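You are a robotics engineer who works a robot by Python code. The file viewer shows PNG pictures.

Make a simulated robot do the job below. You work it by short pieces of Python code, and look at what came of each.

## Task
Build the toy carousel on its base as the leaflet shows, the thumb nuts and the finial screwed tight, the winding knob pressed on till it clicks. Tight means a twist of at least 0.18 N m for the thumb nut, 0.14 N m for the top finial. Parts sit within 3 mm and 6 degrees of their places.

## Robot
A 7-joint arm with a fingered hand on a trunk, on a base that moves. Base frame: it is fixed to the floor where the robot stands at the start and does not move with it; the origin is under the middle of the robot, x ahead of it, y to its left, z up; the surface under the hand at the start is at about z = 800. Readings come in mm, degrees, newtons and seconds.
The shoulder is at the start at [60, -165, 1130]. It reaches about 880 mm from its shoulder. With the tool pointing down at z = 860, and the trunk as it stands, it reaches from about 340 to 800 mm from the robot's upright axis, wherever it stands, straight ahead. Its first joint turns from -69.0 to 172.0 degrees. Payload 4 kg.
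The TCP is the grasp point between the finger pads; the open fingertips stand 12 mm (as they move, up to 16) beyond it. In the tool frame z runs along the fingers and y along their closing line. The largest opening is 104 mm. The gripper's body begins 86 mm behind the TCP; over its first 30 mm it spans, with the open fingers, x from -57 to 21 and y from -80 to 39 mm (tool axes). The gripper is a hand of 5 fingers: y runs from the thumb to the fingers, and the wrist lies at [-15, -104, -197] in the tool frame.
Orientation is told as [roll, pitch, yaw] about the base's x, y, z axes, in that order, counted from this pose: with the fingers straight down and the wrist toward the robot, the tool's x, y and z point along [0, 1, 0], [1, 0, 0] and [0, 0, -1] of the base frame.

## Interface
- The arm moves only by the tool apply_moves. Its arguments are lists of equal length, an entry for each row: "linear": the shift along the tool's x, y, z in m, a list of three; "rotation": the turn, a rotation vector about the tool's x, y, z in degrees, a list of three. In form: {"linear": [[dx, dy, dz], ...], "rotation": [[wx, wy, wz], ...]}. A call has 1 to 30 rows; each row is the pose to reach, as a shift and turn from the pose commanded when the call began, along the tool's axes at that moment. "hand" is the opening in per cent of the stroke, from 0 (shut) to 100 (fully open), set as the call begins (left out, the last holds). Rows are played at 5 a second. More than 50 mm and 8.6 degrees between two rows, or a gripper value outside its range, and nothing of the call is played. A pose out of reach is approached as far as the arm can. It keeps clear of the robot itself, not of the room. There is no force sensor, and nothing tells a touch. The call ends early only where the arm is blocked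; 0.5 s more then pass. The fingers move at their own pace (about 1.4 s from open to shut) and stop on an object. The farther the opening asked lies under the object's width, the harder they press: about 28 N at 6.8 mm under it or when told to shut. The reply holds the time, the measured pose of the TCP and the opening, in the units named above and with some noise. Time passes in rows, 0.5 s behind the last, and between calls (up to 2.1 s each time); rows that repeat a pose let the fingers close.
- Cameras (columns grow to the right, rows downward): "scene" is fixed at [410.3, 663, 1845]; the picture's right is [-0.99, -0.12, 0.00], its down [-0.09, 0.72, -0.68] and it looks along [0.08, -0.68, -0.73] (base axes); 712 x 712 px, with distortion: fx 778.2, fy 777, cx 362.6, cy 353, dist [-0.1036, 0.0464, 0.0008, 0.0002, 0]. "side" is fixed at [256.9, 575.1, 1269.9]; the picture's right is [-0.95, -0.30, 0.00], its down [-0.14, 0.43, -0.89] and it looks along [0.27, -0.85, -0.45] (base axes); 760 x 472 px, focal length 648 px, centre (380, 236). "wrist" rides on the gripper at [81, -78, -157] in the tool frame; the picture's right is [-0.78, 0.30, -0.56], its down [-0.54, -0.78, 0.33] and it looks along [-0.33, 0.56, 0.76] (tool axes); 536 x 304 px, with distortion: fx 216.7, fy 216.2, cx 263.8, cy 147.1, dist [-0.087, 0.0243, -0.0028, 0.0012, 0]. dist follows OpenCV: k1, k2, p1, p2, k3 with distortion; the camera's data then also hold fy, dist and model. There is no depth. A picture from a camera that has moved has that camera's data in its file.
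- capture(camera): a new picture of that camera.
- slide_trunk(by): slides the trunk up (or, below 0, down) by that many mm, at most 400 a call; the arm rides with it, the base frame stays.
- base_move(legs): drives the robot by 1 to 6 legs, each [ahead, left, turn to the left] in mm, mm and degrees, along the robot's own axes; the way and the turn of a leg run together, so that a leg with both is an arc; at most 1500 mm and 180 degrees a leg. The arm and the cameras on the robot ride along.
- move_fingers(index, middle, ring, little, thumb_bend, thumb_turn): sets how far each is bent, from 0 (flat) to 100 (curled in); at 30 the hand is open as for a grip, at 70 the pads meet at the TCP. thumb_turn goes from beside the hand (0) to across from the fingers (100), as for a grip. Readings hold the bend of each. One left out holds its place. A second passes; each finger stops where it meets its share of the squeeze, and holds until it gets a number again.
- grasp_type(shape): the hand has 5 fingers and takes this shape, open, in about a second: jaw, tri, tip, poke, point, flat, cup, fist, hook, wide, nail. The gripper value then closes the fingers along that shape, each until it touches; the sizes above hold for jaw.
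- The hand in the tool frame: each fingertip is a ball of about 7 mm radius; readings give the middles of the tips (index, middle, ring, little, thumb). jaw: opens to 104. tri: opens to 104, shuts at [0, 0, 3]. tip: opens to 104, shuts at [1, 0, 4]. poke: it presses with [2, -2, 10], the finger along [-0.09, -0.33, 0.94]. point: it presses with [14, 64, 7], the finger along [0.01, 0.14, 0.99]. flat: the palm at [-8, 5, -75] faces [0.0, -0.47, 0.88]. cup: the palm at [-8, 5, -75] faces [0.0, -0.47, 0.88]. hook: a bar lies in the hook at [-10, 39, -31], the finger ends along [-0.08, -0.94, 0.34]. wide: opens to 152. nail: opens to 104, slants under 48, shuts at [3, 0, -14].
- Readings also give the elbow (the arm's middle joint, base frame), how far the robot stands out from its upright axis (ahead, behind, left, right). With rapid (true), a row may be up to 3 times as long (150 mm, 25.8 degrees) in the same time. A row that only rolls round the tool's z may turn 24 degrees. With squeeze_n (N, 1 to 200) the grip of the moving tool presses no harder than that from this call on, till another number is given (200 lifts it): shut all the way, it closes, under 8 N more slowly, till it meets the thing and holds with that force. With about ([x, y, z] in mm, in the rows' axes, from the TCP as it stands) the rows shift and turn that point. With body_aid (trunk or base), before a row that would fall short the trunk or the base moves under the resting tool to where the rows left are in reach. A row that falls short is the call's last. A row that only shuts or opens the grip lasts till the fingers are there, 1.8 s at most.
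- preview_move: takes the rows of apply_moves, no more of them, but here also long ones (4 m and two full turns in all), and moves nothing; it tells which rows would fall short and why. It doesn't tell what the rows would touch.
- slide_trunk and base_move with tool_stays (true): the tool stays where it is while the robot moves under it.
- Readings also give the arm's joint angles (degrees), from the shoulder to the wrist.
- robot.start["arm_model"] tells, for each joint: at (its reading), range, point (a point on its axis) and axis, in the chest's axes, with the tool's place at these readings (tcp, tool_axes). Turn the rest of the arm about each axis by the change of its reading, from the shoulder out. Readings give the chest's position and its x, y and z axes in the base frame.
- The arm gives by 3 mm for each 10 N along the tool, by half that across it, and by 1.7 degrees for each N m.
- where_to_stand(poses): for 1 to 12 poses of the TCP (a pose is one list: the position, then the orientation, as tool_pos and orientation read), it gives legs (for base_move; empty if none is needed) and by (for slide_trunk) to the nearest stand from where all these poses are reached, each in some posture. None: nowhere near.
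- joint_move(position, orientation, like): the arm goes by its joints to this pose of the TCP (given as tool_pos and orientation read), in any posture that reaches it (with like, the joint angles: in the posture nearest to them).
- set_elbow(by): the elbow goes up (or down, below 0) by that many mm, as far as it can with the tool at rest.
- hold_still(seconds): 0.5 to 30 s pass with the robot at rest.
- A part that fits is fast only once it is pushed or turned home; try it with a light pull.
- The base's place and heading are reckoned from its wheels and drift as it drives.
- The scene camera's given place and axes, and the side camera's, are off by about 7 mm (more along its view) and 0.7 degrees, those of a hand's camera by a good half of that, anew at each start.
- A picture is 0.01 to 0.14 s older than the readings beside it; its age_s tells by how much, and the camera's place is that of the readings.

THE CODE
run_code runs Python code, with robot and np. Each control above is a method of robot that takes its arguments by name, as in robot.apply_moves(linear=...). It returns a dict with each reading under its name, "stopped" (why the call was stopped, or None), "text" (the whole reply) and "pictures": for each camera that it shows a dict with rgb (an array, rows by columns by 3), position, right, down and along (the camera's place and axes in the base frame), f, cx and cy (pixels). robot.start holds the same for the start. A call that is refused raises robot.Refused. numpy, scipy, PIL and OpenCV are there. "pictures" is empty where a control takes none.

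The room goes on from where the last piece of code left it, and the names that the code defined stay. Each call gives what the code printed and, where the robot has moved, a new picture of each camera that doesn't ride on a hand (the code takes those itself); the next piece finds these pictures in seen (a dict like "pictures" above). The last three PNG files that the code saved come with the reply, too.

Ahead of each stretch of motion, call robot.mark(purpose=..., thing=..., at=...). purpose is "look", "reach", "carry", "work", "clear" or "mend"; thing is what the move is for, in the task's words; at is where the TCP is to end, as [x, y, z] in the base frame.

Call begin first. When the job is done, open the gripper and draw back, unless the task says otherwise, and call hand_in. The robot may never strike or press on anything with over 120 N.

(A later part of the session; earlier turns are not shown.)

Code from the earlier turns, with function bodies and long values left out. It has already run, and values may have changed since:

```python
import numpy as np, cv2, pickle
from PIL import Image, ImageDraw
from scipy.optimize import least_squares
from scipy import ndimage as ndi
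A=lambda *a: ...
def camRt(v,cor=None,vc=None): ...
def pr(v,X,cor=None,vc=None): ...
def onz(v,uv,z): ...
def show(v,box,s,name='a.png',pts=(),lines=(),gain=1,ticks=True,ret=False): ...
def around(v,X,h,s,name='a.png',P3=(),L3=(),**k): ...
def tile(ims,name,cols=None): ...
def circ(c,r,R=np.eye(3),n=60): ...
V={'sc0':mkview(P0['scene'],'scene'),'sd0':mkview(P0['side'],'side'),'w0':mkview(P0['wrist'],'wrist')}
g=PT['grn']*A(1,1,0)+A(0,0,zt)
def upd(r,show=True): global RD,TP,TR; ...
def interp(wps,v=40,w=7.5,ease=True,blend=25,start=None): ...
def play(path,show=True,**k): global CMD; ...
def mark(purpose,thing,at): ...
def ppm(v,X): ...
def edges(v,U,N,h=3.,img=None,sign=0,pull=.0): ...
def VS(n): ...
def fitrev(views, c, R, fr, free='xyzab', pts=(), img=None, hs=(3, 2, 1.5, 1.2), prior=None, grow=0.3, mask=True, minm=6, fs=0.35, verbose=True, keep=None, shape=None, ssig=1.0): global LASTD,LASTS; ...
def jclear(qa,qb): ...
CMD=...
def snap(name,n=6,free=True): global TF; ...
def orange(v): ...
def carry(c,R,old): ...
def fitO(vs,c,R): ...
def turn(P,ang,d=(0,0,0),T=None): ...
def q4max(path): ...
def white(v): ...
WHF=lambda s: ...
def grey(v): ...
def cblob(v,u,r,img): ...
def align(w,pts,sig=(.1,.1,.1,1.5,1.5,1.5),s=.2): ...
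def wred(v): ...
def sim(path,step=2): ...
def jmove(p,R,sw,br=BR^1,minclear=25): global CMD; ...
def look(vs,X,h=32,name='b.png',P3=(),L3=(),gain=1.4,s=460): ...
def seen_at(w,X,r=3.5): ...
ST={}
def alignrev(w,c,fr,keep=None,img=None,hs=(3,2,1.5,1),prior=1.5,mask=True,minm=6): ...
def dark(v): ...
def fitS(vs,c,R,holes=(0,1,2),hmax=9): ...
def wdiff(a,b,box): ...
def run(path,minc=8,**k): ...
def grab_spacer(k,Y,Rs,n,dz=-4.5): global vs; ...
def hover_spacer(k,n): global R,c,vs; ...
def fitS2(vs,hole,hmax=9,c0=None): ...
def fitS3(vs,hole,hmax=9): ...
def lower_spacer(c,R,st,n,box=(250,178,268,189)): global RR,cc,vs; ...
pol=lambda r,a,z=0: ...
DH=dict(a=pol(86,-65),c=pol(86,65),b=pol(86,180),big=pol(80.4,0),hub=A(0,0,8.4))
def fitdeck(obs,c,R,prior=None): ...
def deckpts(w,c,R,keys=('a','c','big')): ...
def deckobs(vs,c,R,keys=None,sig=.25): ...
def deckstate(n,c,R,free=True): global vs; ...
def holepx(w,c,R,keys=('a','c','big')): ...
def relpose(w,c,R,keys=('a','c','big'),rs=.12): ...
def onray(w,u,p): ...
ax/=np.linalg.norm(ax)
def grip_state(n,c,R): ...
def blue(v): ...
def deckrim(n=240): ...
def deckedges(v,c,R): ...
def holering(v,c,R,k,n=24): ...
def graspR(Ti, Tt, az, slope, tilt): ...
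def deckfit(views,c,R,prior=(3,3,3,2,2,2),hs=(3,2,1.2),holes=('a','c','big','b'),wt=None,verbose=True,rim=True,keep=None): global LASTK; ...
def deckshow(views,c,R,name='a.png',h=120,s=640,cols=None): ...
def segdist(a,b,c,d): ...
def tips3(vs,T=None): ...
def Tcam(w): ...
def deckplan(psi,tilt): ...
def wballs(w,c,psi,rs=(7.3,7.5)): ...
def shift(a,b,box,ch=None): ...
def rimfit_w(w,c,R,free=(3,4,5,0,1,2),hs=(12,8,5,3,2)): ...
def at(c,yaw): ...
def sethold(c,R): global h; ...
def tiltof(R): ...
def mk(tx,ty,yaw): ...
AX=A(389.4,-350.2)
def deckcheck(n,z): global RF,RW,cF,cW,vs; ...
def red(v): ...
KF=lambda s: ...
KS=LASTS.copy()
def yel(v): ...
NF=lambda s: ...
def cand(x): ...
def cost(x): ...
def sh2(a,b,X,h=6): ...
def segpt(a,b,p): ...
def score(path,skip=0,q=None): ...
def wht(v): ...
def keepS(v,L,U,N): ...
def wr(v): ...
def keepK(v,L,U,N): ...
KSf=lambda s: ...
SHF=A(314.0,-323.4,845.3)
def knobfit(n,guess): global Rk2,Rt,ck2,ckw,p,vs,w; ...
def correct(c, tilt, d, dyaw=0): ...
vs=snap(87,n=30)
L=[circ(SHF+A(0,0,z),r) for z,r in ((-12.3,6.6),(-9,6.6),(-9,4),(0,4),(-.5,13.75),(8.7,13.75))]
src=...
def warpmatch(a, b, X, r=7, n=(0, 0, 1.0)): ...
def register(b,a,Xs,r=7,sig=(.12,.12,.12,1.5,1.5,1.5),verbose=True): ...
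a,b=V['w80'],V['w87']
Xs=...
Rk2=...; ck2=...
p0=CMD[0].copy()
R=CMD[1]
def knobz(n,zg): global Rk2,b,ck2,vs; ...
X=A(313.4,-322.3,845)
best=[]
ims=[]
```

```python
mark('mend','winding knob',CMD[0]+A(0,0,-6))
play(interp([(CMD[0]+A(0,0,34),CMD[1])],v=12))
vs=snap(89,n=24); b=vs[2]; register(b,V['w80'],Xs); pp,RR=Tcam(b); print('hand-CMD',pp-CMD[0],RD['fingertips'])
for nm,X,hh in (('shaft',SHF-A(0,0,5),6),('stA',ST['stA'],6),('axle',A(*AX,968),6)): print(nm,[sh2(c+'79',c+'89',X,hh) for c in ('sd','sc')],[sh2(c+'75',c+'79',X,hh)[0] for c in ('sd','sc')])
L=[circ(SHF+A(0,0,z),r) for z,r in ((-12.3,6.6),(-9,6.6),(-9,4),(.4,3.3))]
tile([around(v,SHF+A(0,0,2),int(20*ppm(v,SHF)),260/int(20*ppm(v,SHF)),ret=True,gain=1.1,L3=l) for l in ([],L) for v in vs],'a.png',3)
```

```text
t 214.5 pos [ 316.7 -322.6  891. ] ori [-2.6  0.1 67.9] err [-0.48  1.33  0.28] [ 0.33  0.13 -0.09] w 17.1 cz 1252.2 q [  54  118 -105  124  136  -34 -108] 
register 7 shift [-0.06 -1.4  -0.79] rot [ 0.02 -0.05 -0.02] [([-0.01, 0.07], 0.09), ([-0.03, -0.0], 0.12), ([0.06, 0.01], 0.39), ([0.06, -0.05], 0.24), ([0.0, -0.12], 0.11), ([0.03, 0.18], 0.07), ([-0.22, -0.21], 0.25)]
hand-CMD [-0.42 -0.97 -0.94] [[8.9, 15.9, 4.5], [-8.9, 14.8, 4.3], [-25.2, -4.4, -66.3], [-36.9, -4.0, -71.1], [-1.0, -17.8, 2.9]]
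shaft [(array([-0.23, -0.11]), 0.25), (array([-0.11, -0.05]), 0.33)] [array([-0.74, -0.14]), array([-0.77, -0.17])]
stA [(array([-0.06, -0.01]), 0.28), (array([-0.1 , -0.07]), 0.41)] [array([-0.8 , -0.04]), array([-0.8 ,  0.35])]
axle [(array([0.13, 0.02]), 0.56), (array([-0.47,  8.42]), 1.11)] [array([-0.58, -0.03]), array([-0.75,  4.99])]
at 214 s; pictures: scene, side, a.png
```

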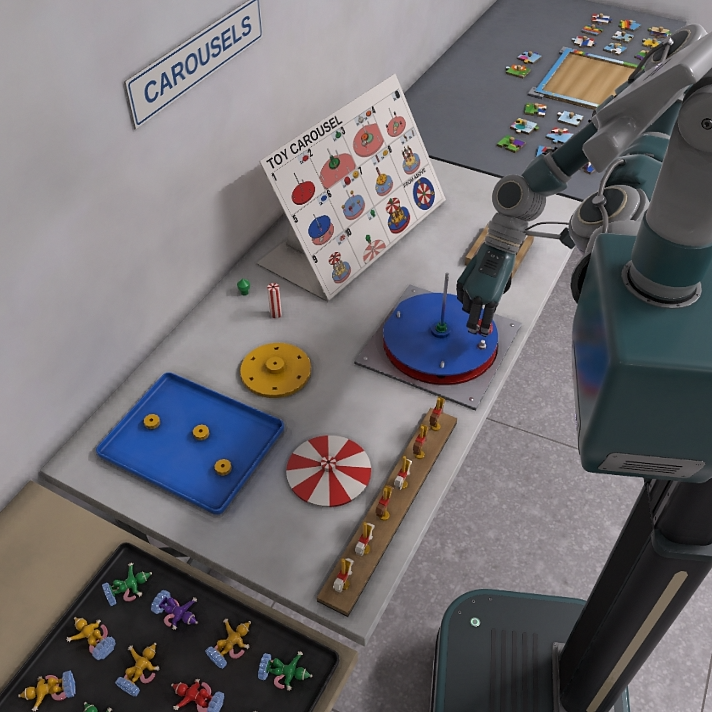

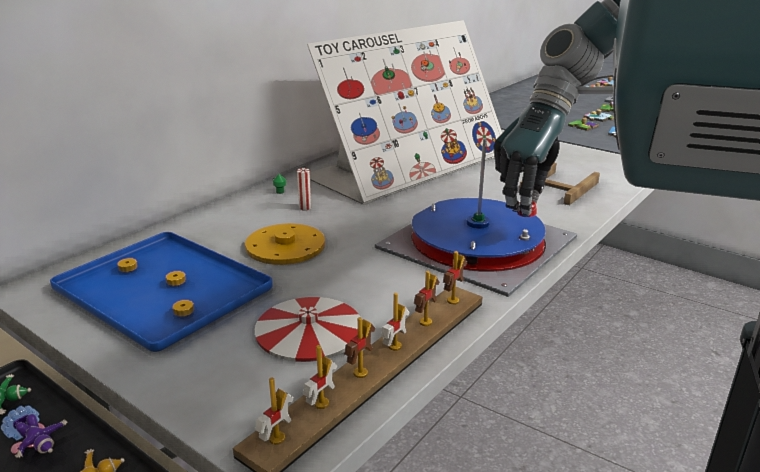

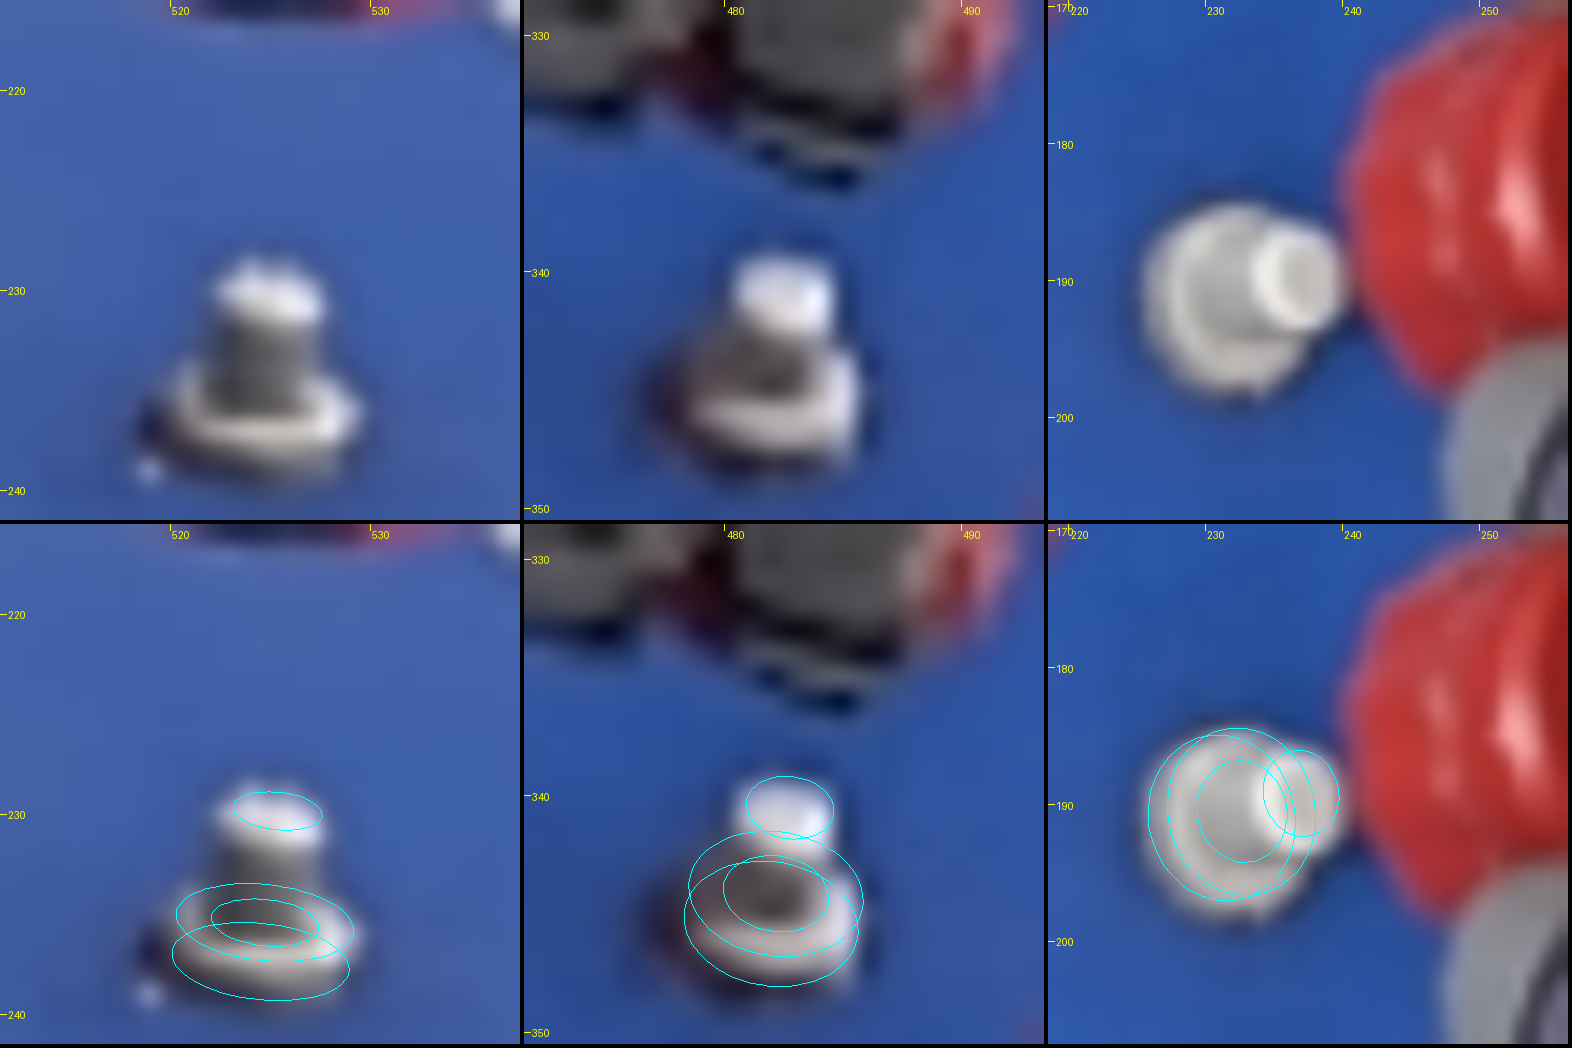

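```python
import matplotlib; matplotlib.use('Agg'); import matplotlib.pyplot as plt
b=V['w89']
def ringfit(v,c,r,img,sign,arc=(0,360),free_r=True,hs=(1.5,1.2,1)):
    c=A(c).copy(); a=np.radians(np.linspace(*arc,40,endpoint=False)); cs=np.c_[np.cos(a),np.sin(a),0*a]
    for h in hs:
        U=pr(v,c+r*cs); Tn=pr(v,c+r*cs+.1*np.cross([0,0,1.],cs))-U; N=np.c_[Tn[:,1],-Tn[:,0]]; N/=np.linalg.norm(N,axis=1)[:,None]; N*=np.sign(((U-pr(v,c))*N).sum(1))[:,None]
        e,m=edges(v,U,N,h,img,sign); Q=U+N*e[:,None]; wt=np.minimum(m/12,1)
        s=least_squares(lambda x:np.r_[wt*((pr(v,c+A(x[0],x[1],0)+(r+x[2])*cs)-Q)*N).sum(1),x[2]/(.5 if free_r else .01)*.3],np.zeros(3),loss='cauchy',f_scale=.3); c=c+A(*s.x[:2],0); r=r+s.x[2]
    return c,r,np.median(np.abs(s.fun))
g=b['rgb'][...,1].astype(float)
print('tip',ringfit(b,SHF+A(0,-.4,0),4,g,-1,arc=(-80,110)))
print('collar',ringfit(b,SHF+A(0,-.4,-9.3),7,g,-1,arc=(70,330)))
for n in (87,88):
    for z in (845.7,):
        c_,R_=fitrev([V['w%d'%n]],A(314.3,-324.3,z),np.eye(3),KF(KS),free='xyab',img=red,mask=False,keep=keepK,prior=(3,3,1,3,3))
        print(' ring',ringfit(V['w%d'%n],A(314.3,-324.3,z),13.75,red(V['w%d'%n]),-1,arc=(130,250),free_r=False))
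fig,ax=plt.subplots(1,2,figsize=(14,5)); 
for n,col in ((80,'k'),(87,'b'),(88,'r'),(89,'g')):
    v=V['w%d'%n]; d=camRt(v)[1]-SHF; d[2]=0; d/=np.linalg.norm(d); s=np.arange(-2,14,.1)
    U=pr(v,A(314.1,-323.8,833.3)+s[:,None]*d)
    for j,k in enumerate((1,0)): ax[j].plot(s,ndi.map_coordinates(v['rgb'][...,k].astype(float),[U[:,1],U[:,0]],order=3),col,label=str(n))
ax[0].legend(); ax[0].grid(); ax[1].grid(); plt.savefig('a.png',dpi=90); plt.close()
```

```text
Traceback (most recent call last):
  File "code160", line 1, in <module>
    import matplotlib; matplotlib.use('Agg'); import matplotlib.pyplot as plt
    ^^^^^^^^^^^^^^^^^
ModuleNotFoundError: No module named 'matplotlib'
at 214 s; pictures: none, as the robot has not moved
```

```python
b=V['w89']
src='''
def ringfit(v,c,r,img,sign,arc=(0,360),free_r=True,hs=(1.5,1.2,1)):
    c=A(c).copy(); a=np.radians(np.linspace(*arc,40,endpoint=False)); cs=np.c_[np.cos(a),np.sin(a),0*a]
    for h in hs:
        U=pr(v,c+r*cs); Tn=pr(v,c+r*cs+.1*np.cross([0,0,1.],cs))-U; N=np.c_[Tn[:,1],-Tn[:,0]]; N/=np.linalg.norm(N,axis=1)[:,None]; N*=np.sign(((U-pr(v,c))*N).sum(1))[:,None]
        e,m=edges(v,U,N,h,img,sign); Q=U+N*e[:,None]; wt=np.minimum(m/12,1)
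        s=least_squares(lambda x:np.r_[wt*((pr(v,c+A(x[0],x[1],0)+(r+x[2])*cs)-Q)*N).sum(1),x[2]/(.5 if free_r else .01)*.3],np.zeros(3),loss='cauchy',f_scale=.3); c=c+A(*s.x[:2],0); r=r+s.x[2]
    return c,round(r,2),round(float(np.median(np.abs(s.fun))),2)
'''
open('lib9.py','a').write(src); exec(src)
g=b['rgb'][...,1].astype(float)
print('tip',ringfit(b,SHF+A(0,-.4,0),4,g,-1,arc=(-80,110)))
print('collar',ringfit(b,SHF+A(0,-.4,-9.3),7,g,-1,arc=(70,330)))
for n in (87,88):
    z=845.7
    c_,R_=fitrev([V['w%d'%n]],A(314.3,-324.3,z),np.eye(3),KF(KS),free='xyab',img=red,mask=False,keep=keepK,prior=(3,3,1,3,3))
    print(' ring',ringfit(V['w%d'%n],A(314.3,-324.3,z),13.75,red(V['w%d'%n]),-1,arc=(130,250),free_r=False))
s=np.arange(2,11,.5); print(s)
for k in (1,0):
  for n in (80,87,88,89):
    v=V['w%d'%n]; d=camRt(v)[1]-SHF; d[2]=0; d/=np.linalg.norm(d)
    U=pr(v,A(314.1,-323.8,833.3)+s[:,None]*d); print('RG'[k],n,np.round(ndi.map_coordinates(v['rgb'][...,k].astype(float),[U[:,1],U[:,0]],order=3)).astype(int))
L=[circ(A(314.1,-323.8,833.3),7),circ(A(314.1,-323.8,836.3),7),circ(A(314.1,-323.8,845.7),13.75)]
tile([around(V['w%d'%n],A(314.1,-323.8,840),24,11,ret=True,gain=1.1,L3=l) for l in ([],L) for n in (87,88)],'a.png',2)
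```

```text
tip (array([ 313.64, -324.05,  845.3 ]), np.float64(4.17), 0.09)
collar (array([ 313.7 , -324.09,  836.  ]), np.float64(7.12), 0.16)
fit c [ 314.   -324.19  845.7 ] axis [ 1.08 -1.27] g [0.07] sd [0.3  0.29 1.79 2.3 ] n [69] med [0.17] 
 ring (array([ 314.03, -324.17,  845.7 ]), np.float64(13.75), 0.05)
fit c [ 314.7  -324.26  845.7 ] axis [ 2.09 -1.4 ] g [0.11] sd [0.29 0.29 1.79 2.25] n [69] med [0.18] 
 ring (array([ 314.82, -324.21,  845.7 ]), np.float64(13.75), 0.19)
[ 2.   2.5  3.   3.5  4.   4.5  5.   5.5  6.   6.5  7.   7.5  8.   8.5  9.   9.5 10.  10.5]
G 80 [160 161 165 170 172 169 162 153 144 130 111  90  74  66  64  66  69  71]
G 87 [43 43 42 43 45 49 56 65 76 80 74 61 51 47 48 49 51 52]
G 88 [43 43 44 46 52 62 74 86 92 88 78 65 55 50 50 52 54 55]
G 89 [154 159 167 179 188 186 169 148 134 127 115  95  74  64  63  66  68  71]
R 80 [164 165 169 173 175 172 163 154 143 127 105  80  59  46  41  40  41  42]
R 87 [172 171 170 167 164 159 152 146 138 124 100  72  51  40  36  35  35  35]
R 88 [176 173 169 163 156 150 144 136 124 105  83  62  46  38  35  35  36  36]
R 89 [156 160 168 180 189 187 170 148 133 124 109  84  59  44  40  40  40  42]
at 214 s; pictures: a.png
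```

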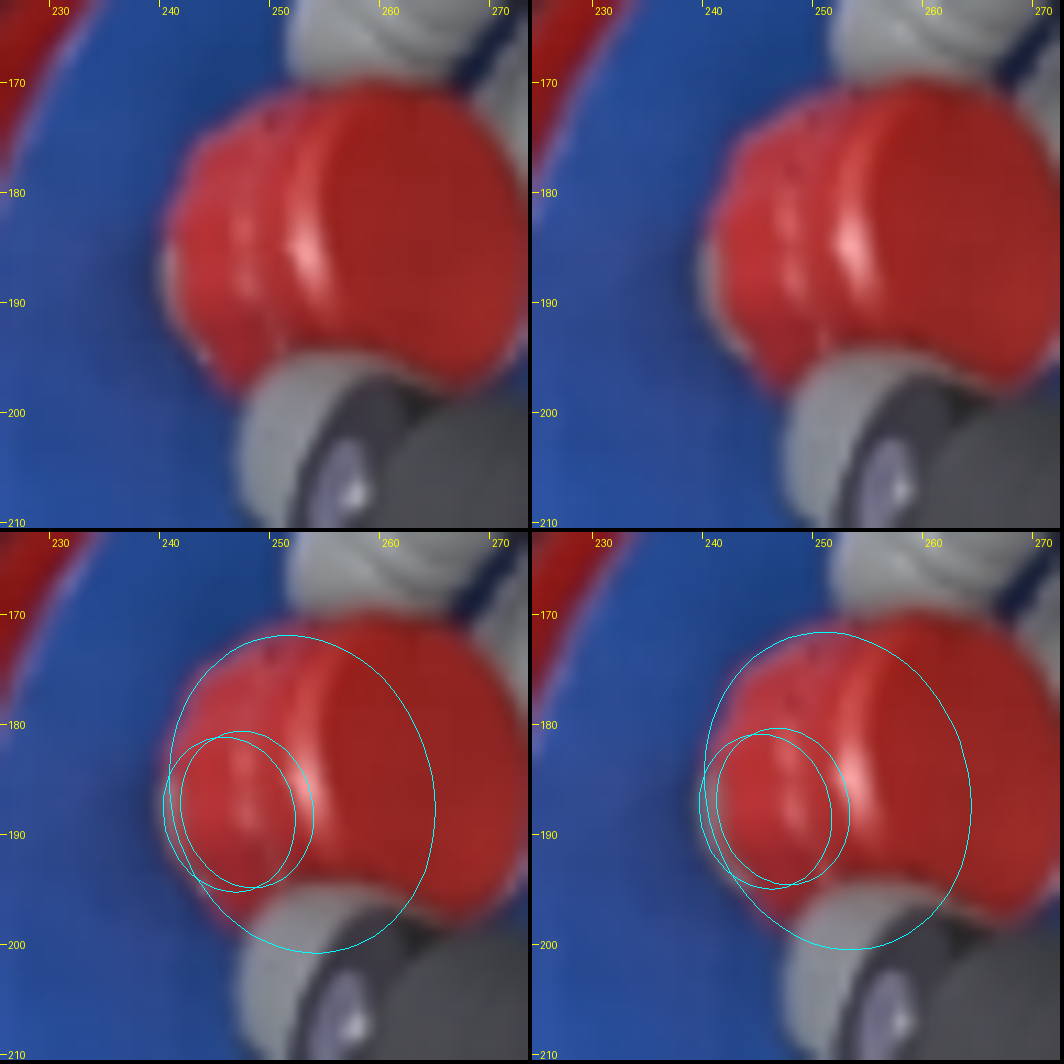

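```python
R=CMD[1]; pc=CMD[0]+A(-.8-.4,-.7+.1,-34+5.4)   # first touch
mark('work','winding knob',pc+A(0,0,-9))
play(interp([(pc+A(0,0,4),R)],v=12,ease=False)+[(pc+A(0,0,1),R),(pc+A(0,0,-1),R),(pc+A(.3,0,-3),R)])
play([(pc+A(.2*d-.3,-.1*(d-3),-d),R) for d in (5,7,9,11)],squeeze_n=19)
L=[circ(SHF+A(.5,0,z),r) for z,r in ((-12.3,6.6),(-9,6.6),(.4,13.75),(-9,13.75))]
knobz(90,843)
```

```text
t 216.1 pos [ 316.2 -323.6  857.9] ori [-2.6  0.1 67.8] err [-0.08  0.93 -1.22] [ 0.33  0.13 -0.19] w 16.3 cz 1252.2 q [  56  114 -110  120  137  -31 -111] 
t 217.2 pos [ 317.3 -324.2  853.2] ori [-2.7  0.  68.1] err [-0.58  1.13  2.08] [ 0.39 -0.    0.11] w 17.0 cz 1252.1 q [  57  112 -112  119  138  -31 -112] 
register 6 shift [-0.92 -0.57  1.56] rot [0.12 0.08 0.07] [([-0.09, -0.12], 0.2), ([0.0, 0.38], 0.37), ([-0.01, 0.12], 0.25), ([-0.03, 0.27], 0.26), ([0.71, -0.14], 0.09), ([-0.06, -0.14], 0.26)]
hand-CMD [-0.74  0.54  2.9 ] [[8.9, 15.9, 4.5], [-8.7, 14.8, 2.7], [-25.2, -4.4, -66.3], [-36.9, -4.0, -71.1], [1.0, -17.4, 2.9]]
fit c [ 315.79 -323.92  837.37] axis [ 2.2 -1.4] g [-0.01  0.18] sd [0.25 0.28 0.28 1.68 1.85] n [68, 34] med [0.17, 0.19] 
 in hand [ 2.36  0.3  16.55]
at 217 s; pictures: scene, side, a.png
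```

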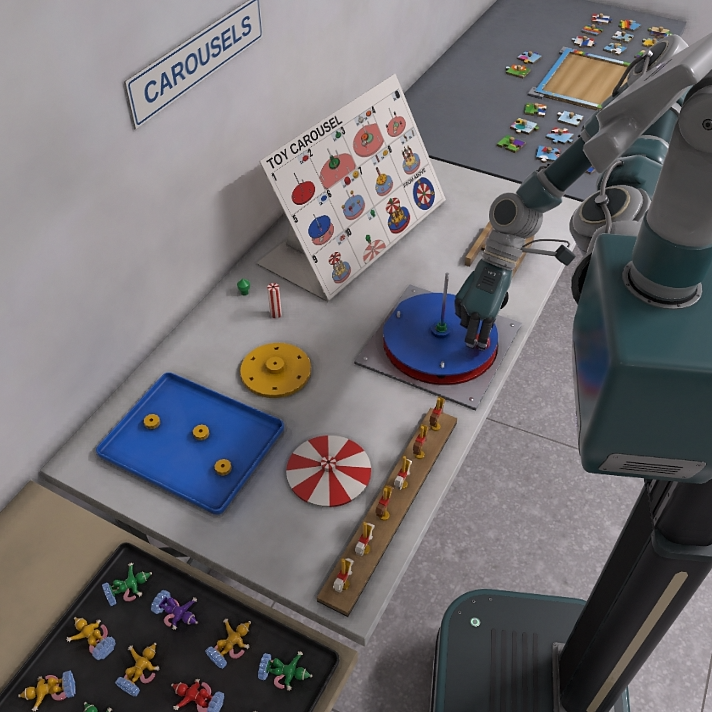

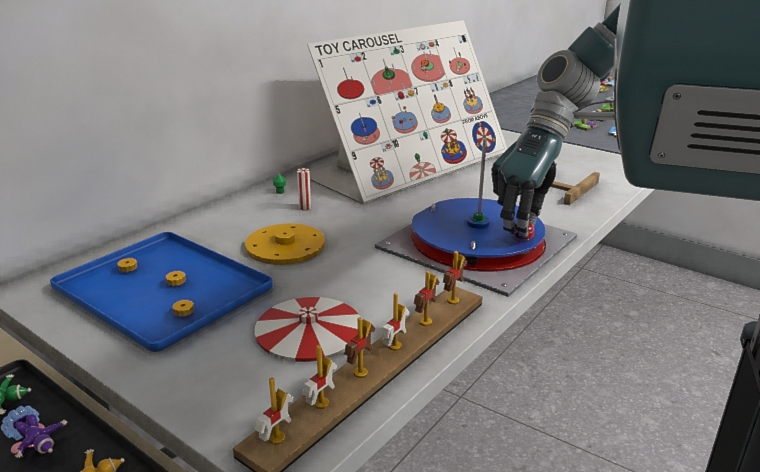

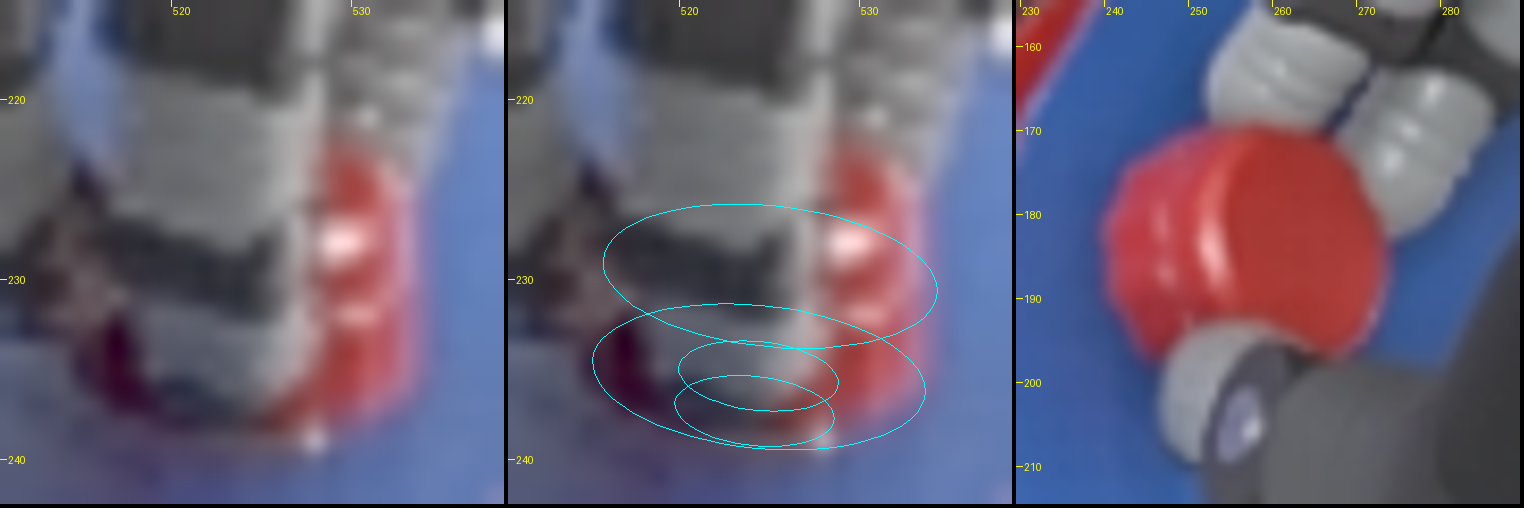

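```python
p0=CMD[0].copy()
play([(p0+A(-.9,.4,-1.5),R),(p0+A(-1.0,.5,-3.5),R),(p0+A(-.6,.4,-5.5),R),(p0+A(-.2,.3,-7.5),R)])
knobz(91,836)
```

```text
t 218.2 pos [ 316.7 -323.   852.2] ori [-3.  0. 68.] err [-0.98  2.03  8.58] [ 0.28 -0.28  0.01] w 17.7 cz 1251.7 q [  57  112 -112  119  138  -30 -113] 
register 6 shift [-1.03 -0.38  4.74] rot [0.09 0.13 0.04] [([0.01, -0.0], 0.23), ([-0.1, 0.21], 0.42), ([-0.02, -0.02], 0.29), ([-0.17, 0.11], 0.15), ([0.78, -0.26], 0.1), ([0.04, -0.02], 0.27)]
hand-CMD [-1.    0.89  8.63] [[9.1, 15.4, 4.0], [-8.7, 14.8, 2.7], [-25.2, -4.4, -66.3], [-36.9, -4.0, -71.1], [-0.4, -18.0, 2.9]]
fit c [ 315.6  -323.89  836.95] axis [ 2.7  -0.73] g [0.09 0.26] sd [0.25 0.27 0.28 1.62 1.82] n [69, 33] med [0.18, 0.15] 
 in hand [ 1.9  -0.18 15.22]
at 218 s; pictures: scene, side, a.png
```

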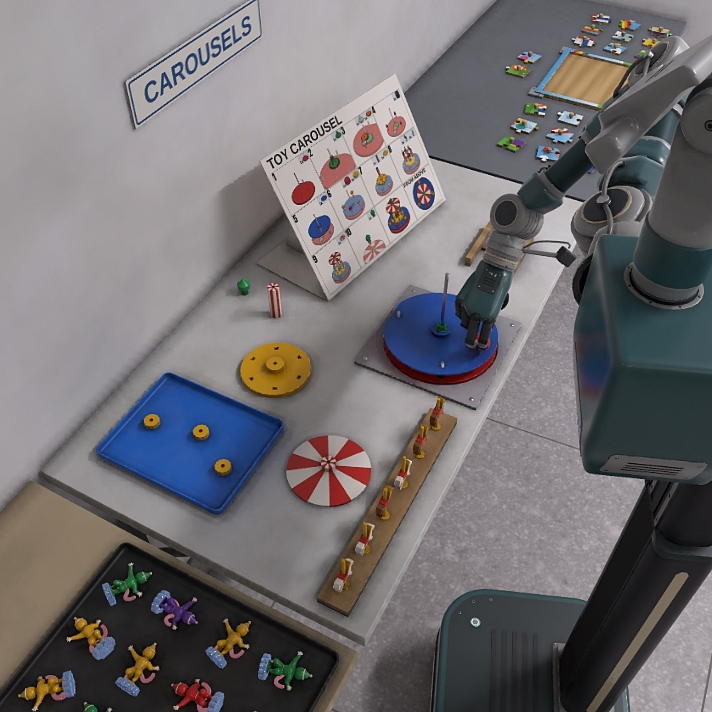

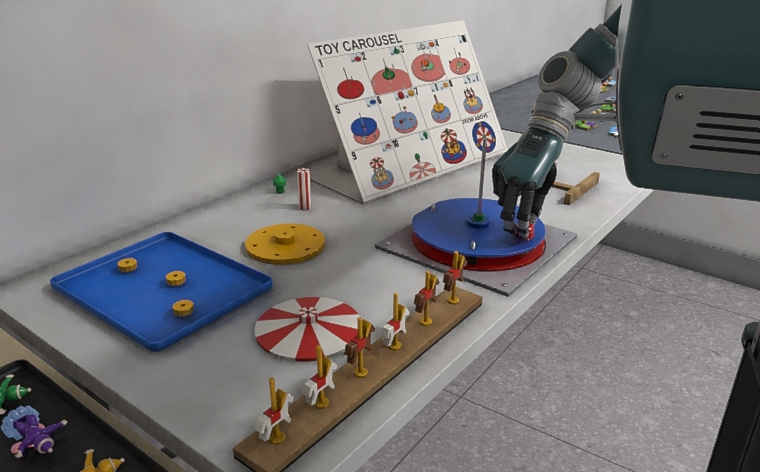

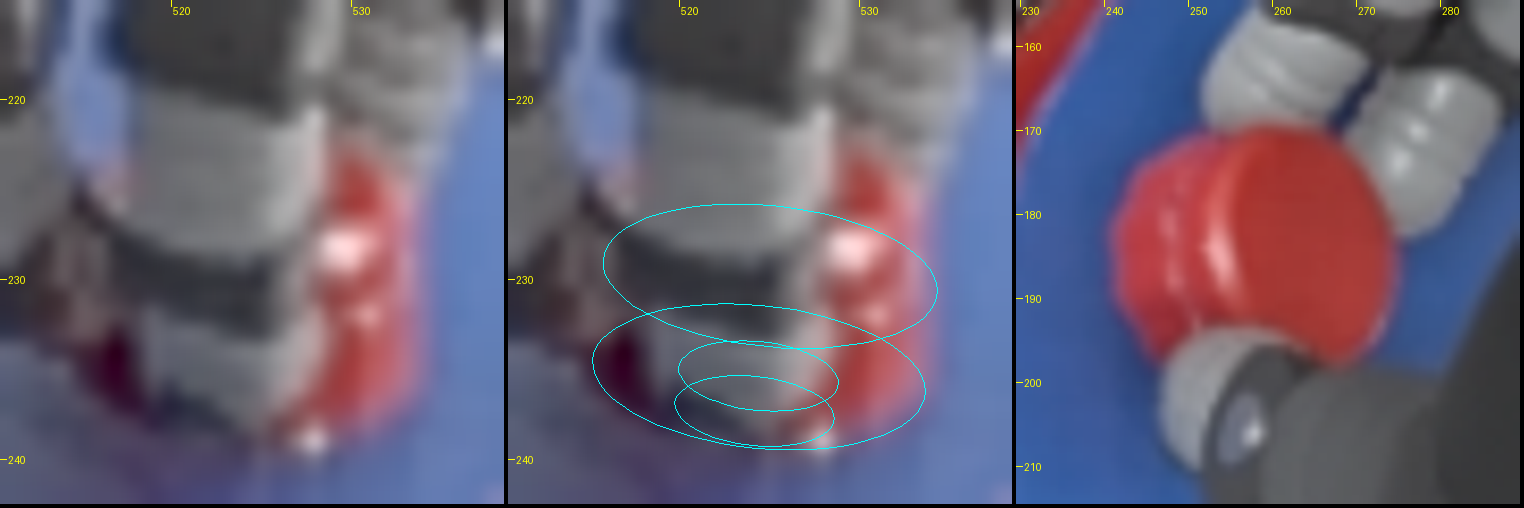

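```python
p0=CMD[0].copy()
play([(p0+A(0,0,-2),R),(p0+A(.1,0,-4),R),(p0+A(.2,0,-6),R)],squeeze_n=25)
knobz(92,836)
for a_,b_ in (('88','90'),('90','91'),('91','92')):
    box=(528,218,537,236) if a_=='88' else (527,222,536,238)
    va,vb=V['sd'+a_],V['sd'+b_]
    if a_=='88':
        vb=dict(vb); vb['rgb']=np.roll(vb['rgb'],(-5,2),(0,1))
    print(a_,b_,shift(va,vb,box))
w=V['w75']; zs=np.arange(832,848,.25)
for r_ in (0,5.6):
    d=camRt(w)[1]-SHF; d[2]=0; d/=np.linalg.norm(d); sdir=np.cross(d,[0,0,1]); U=pr(w,np.c_[np.full(len(zs),313.4),np.full(len(zs),-322.1),zs]+r_*sdir)
    print(r_,list(zip(zs,np.round(ndi.map_coordinates(w['rgb'][...,0].astype(float),[U[:,1],U[:,0]],order=3)).astype(int).tolist()))[::2].__repr__().replace('np.float64',''))
```

```text
t 219.3 pos [ 316.  -324.2  843.5] ori [-2.9  0.1 68. ] err [-1.88  0.83  5.88] [ 0.22 -0.15  0.01] w 15.7 cz 1251.7 q [  58  111 -114  118  138  -30 -114] 
register 6 shift [-1.49 -1.09  3.17] rot [0.08 0.12 0.09] [([-0.04, -0.17], 0.27), ([-0.12, 0.3], 0.31), ([-0.05, 0.1], 0.28), ([0.01, 0.47], 0.22), ([0.69, -0.54], 0.08), ([-0.03, -0.09], 0.38)]
hand-CMD [-1.83 -0.41  5.78] [[10.0, 15.5, 4.9], [-9.7, 11.8, 2.3], [-25.2, -4.4, -66.3], [-36.9, -4.0, -71.1], [2.2, -14.7, 2.0]]
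fit c [ 315.41 -323.46  836.73] axis [1.15 1.41] g [0.15 0.35] sd [0.27 0.28 0.3  1.73 1.91] n [68, 26] med [0.19, 0.03] 
 in hand [1.68 1.59 6.59]
88 90 (array([-0.05,  0.07]), 0.45)
90 91 (array([0.32, 0.37]), 0.4)
91 92 (array([1.48, 0.6 ]), 1.07)
0 [((832.0), 114), ((832.5), 117), ((833.0), 119), ((833.5), 117), ((834.0), 118), ((834.5), 126), ((835.0), 145), ((835.5), 172), ((836.0), 183), ((836.5), 153), ((837.0), 118), ((837.5), 131), ((838.0), 142), ((838.5), 142), ((839.0), 145), ((839.5), 147), ((840.0), 148), ((840.5), 148), ((841.0), 148), ((841.5), 149), ((842.0), 151), ((842.5), 153), ((843.0), 156), ((843.5), 158), ((844.0), 166), ((844.5), 182), ((845.0), 188), ((845.5), 176), ((846.0), 150), ((846.5), 133), ((847.0), 130), ((847.5), 132)]
5.6 [((832.0), 108), ((832.5), 124), ((833.0), 135), ((833.5), 140), ((834.0), 140), ((834.5), 140), ((835.0), 144), ((835.5), 161), ((836.0), 179), ((836.5), 171), ((837.0), 144), ((837.5), 106), ((838.0), 69), ((838.5), 36), ((839.0), 23), ((839.5), 30), ((840.0), 44), ((840.5), 68), ((841.0), 86), ((841.5), 90), ((842.0), 96), ((842.5), 101), ((843.0), 102), ((843.5), 105), ((844.0), 106), ((844.5), 108), ((845.0), 110), ((845.5), 112), ((846.0), 112), ((846.5), 113), ((847.0), 112), ((847.5), 109)]
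at 219 s; pictures: scene, side, a.png
```

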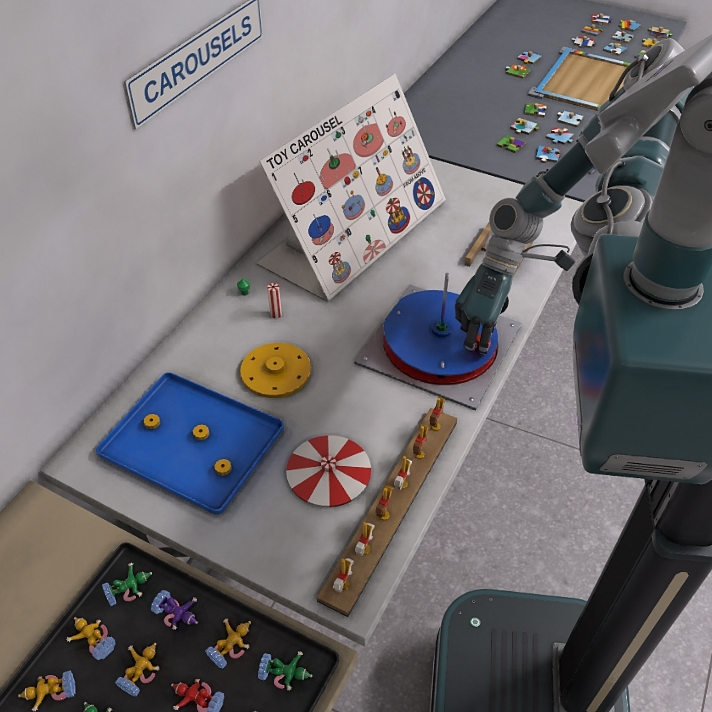

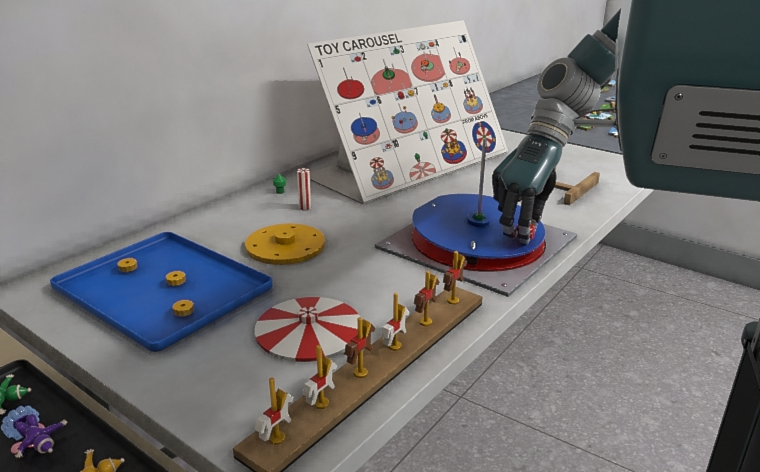

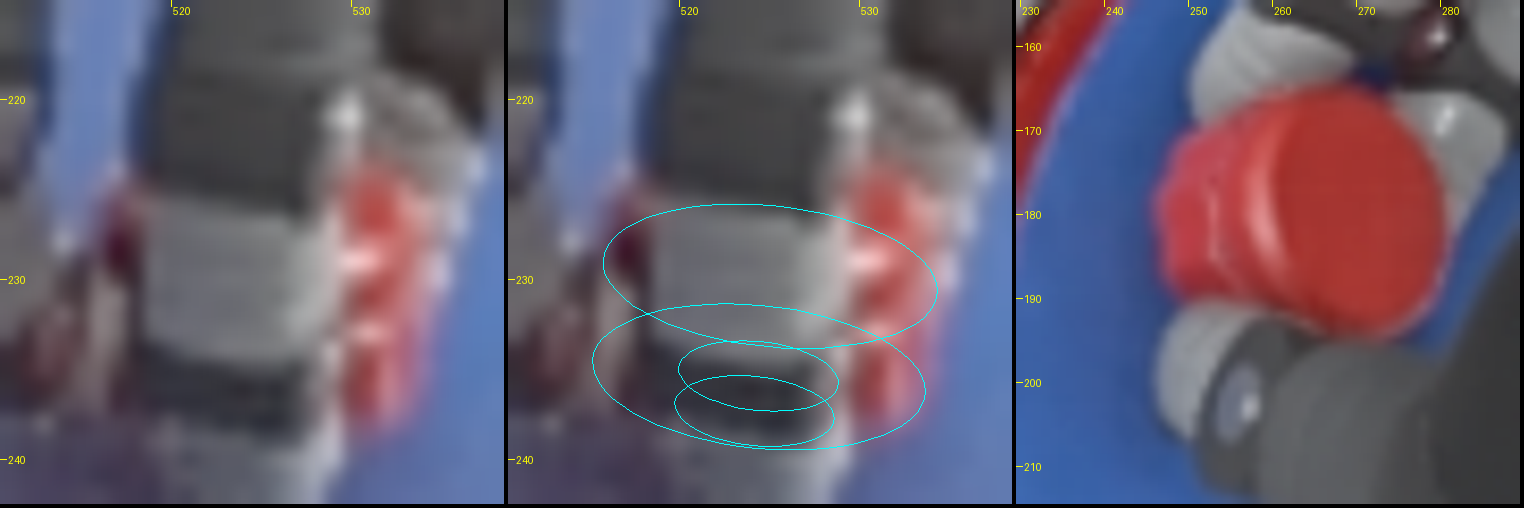

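```python
X=A(*AX,828)
tile([around(V[k],X,(80,48),7,ret=True,gain=1.6) for k in ('sd89','sd92')],'a.png',1)
tile([around(V[k],X,(68,55),6,ret=True,gain=1.6) for k in ('sc89','sc92')],'b.png',2)
cF,RF=deckfit(VS(92)[:2],A(390.5,-350,837),mk(-3,1,160),holes=(),prior=(3,3,5,6,6,1),hs=(6,4,2,1.2))
for k in ST: print(k,'deck top there',(cF+RF@DH[dict(stA='a',stB='b',stC='c')[k]])[2])
```

```text
deck [ 390.84 -351.25  835.98] tilt [-4.5   0.45] yaw 160.18 sd [0.19 0.74 0.49 0.24 0.18 0.64] g [0.45 0.   0.65 0.  ] [('si', 'rim', 150, 0.22), ('sc', 'rim', 117, 0.17)]
stA deck top there 834.6889204353279
stB deck top there 842.5605603963523
stC deck top there 831.7032018849483
at 219 s; pictures: a.png, b.png
```

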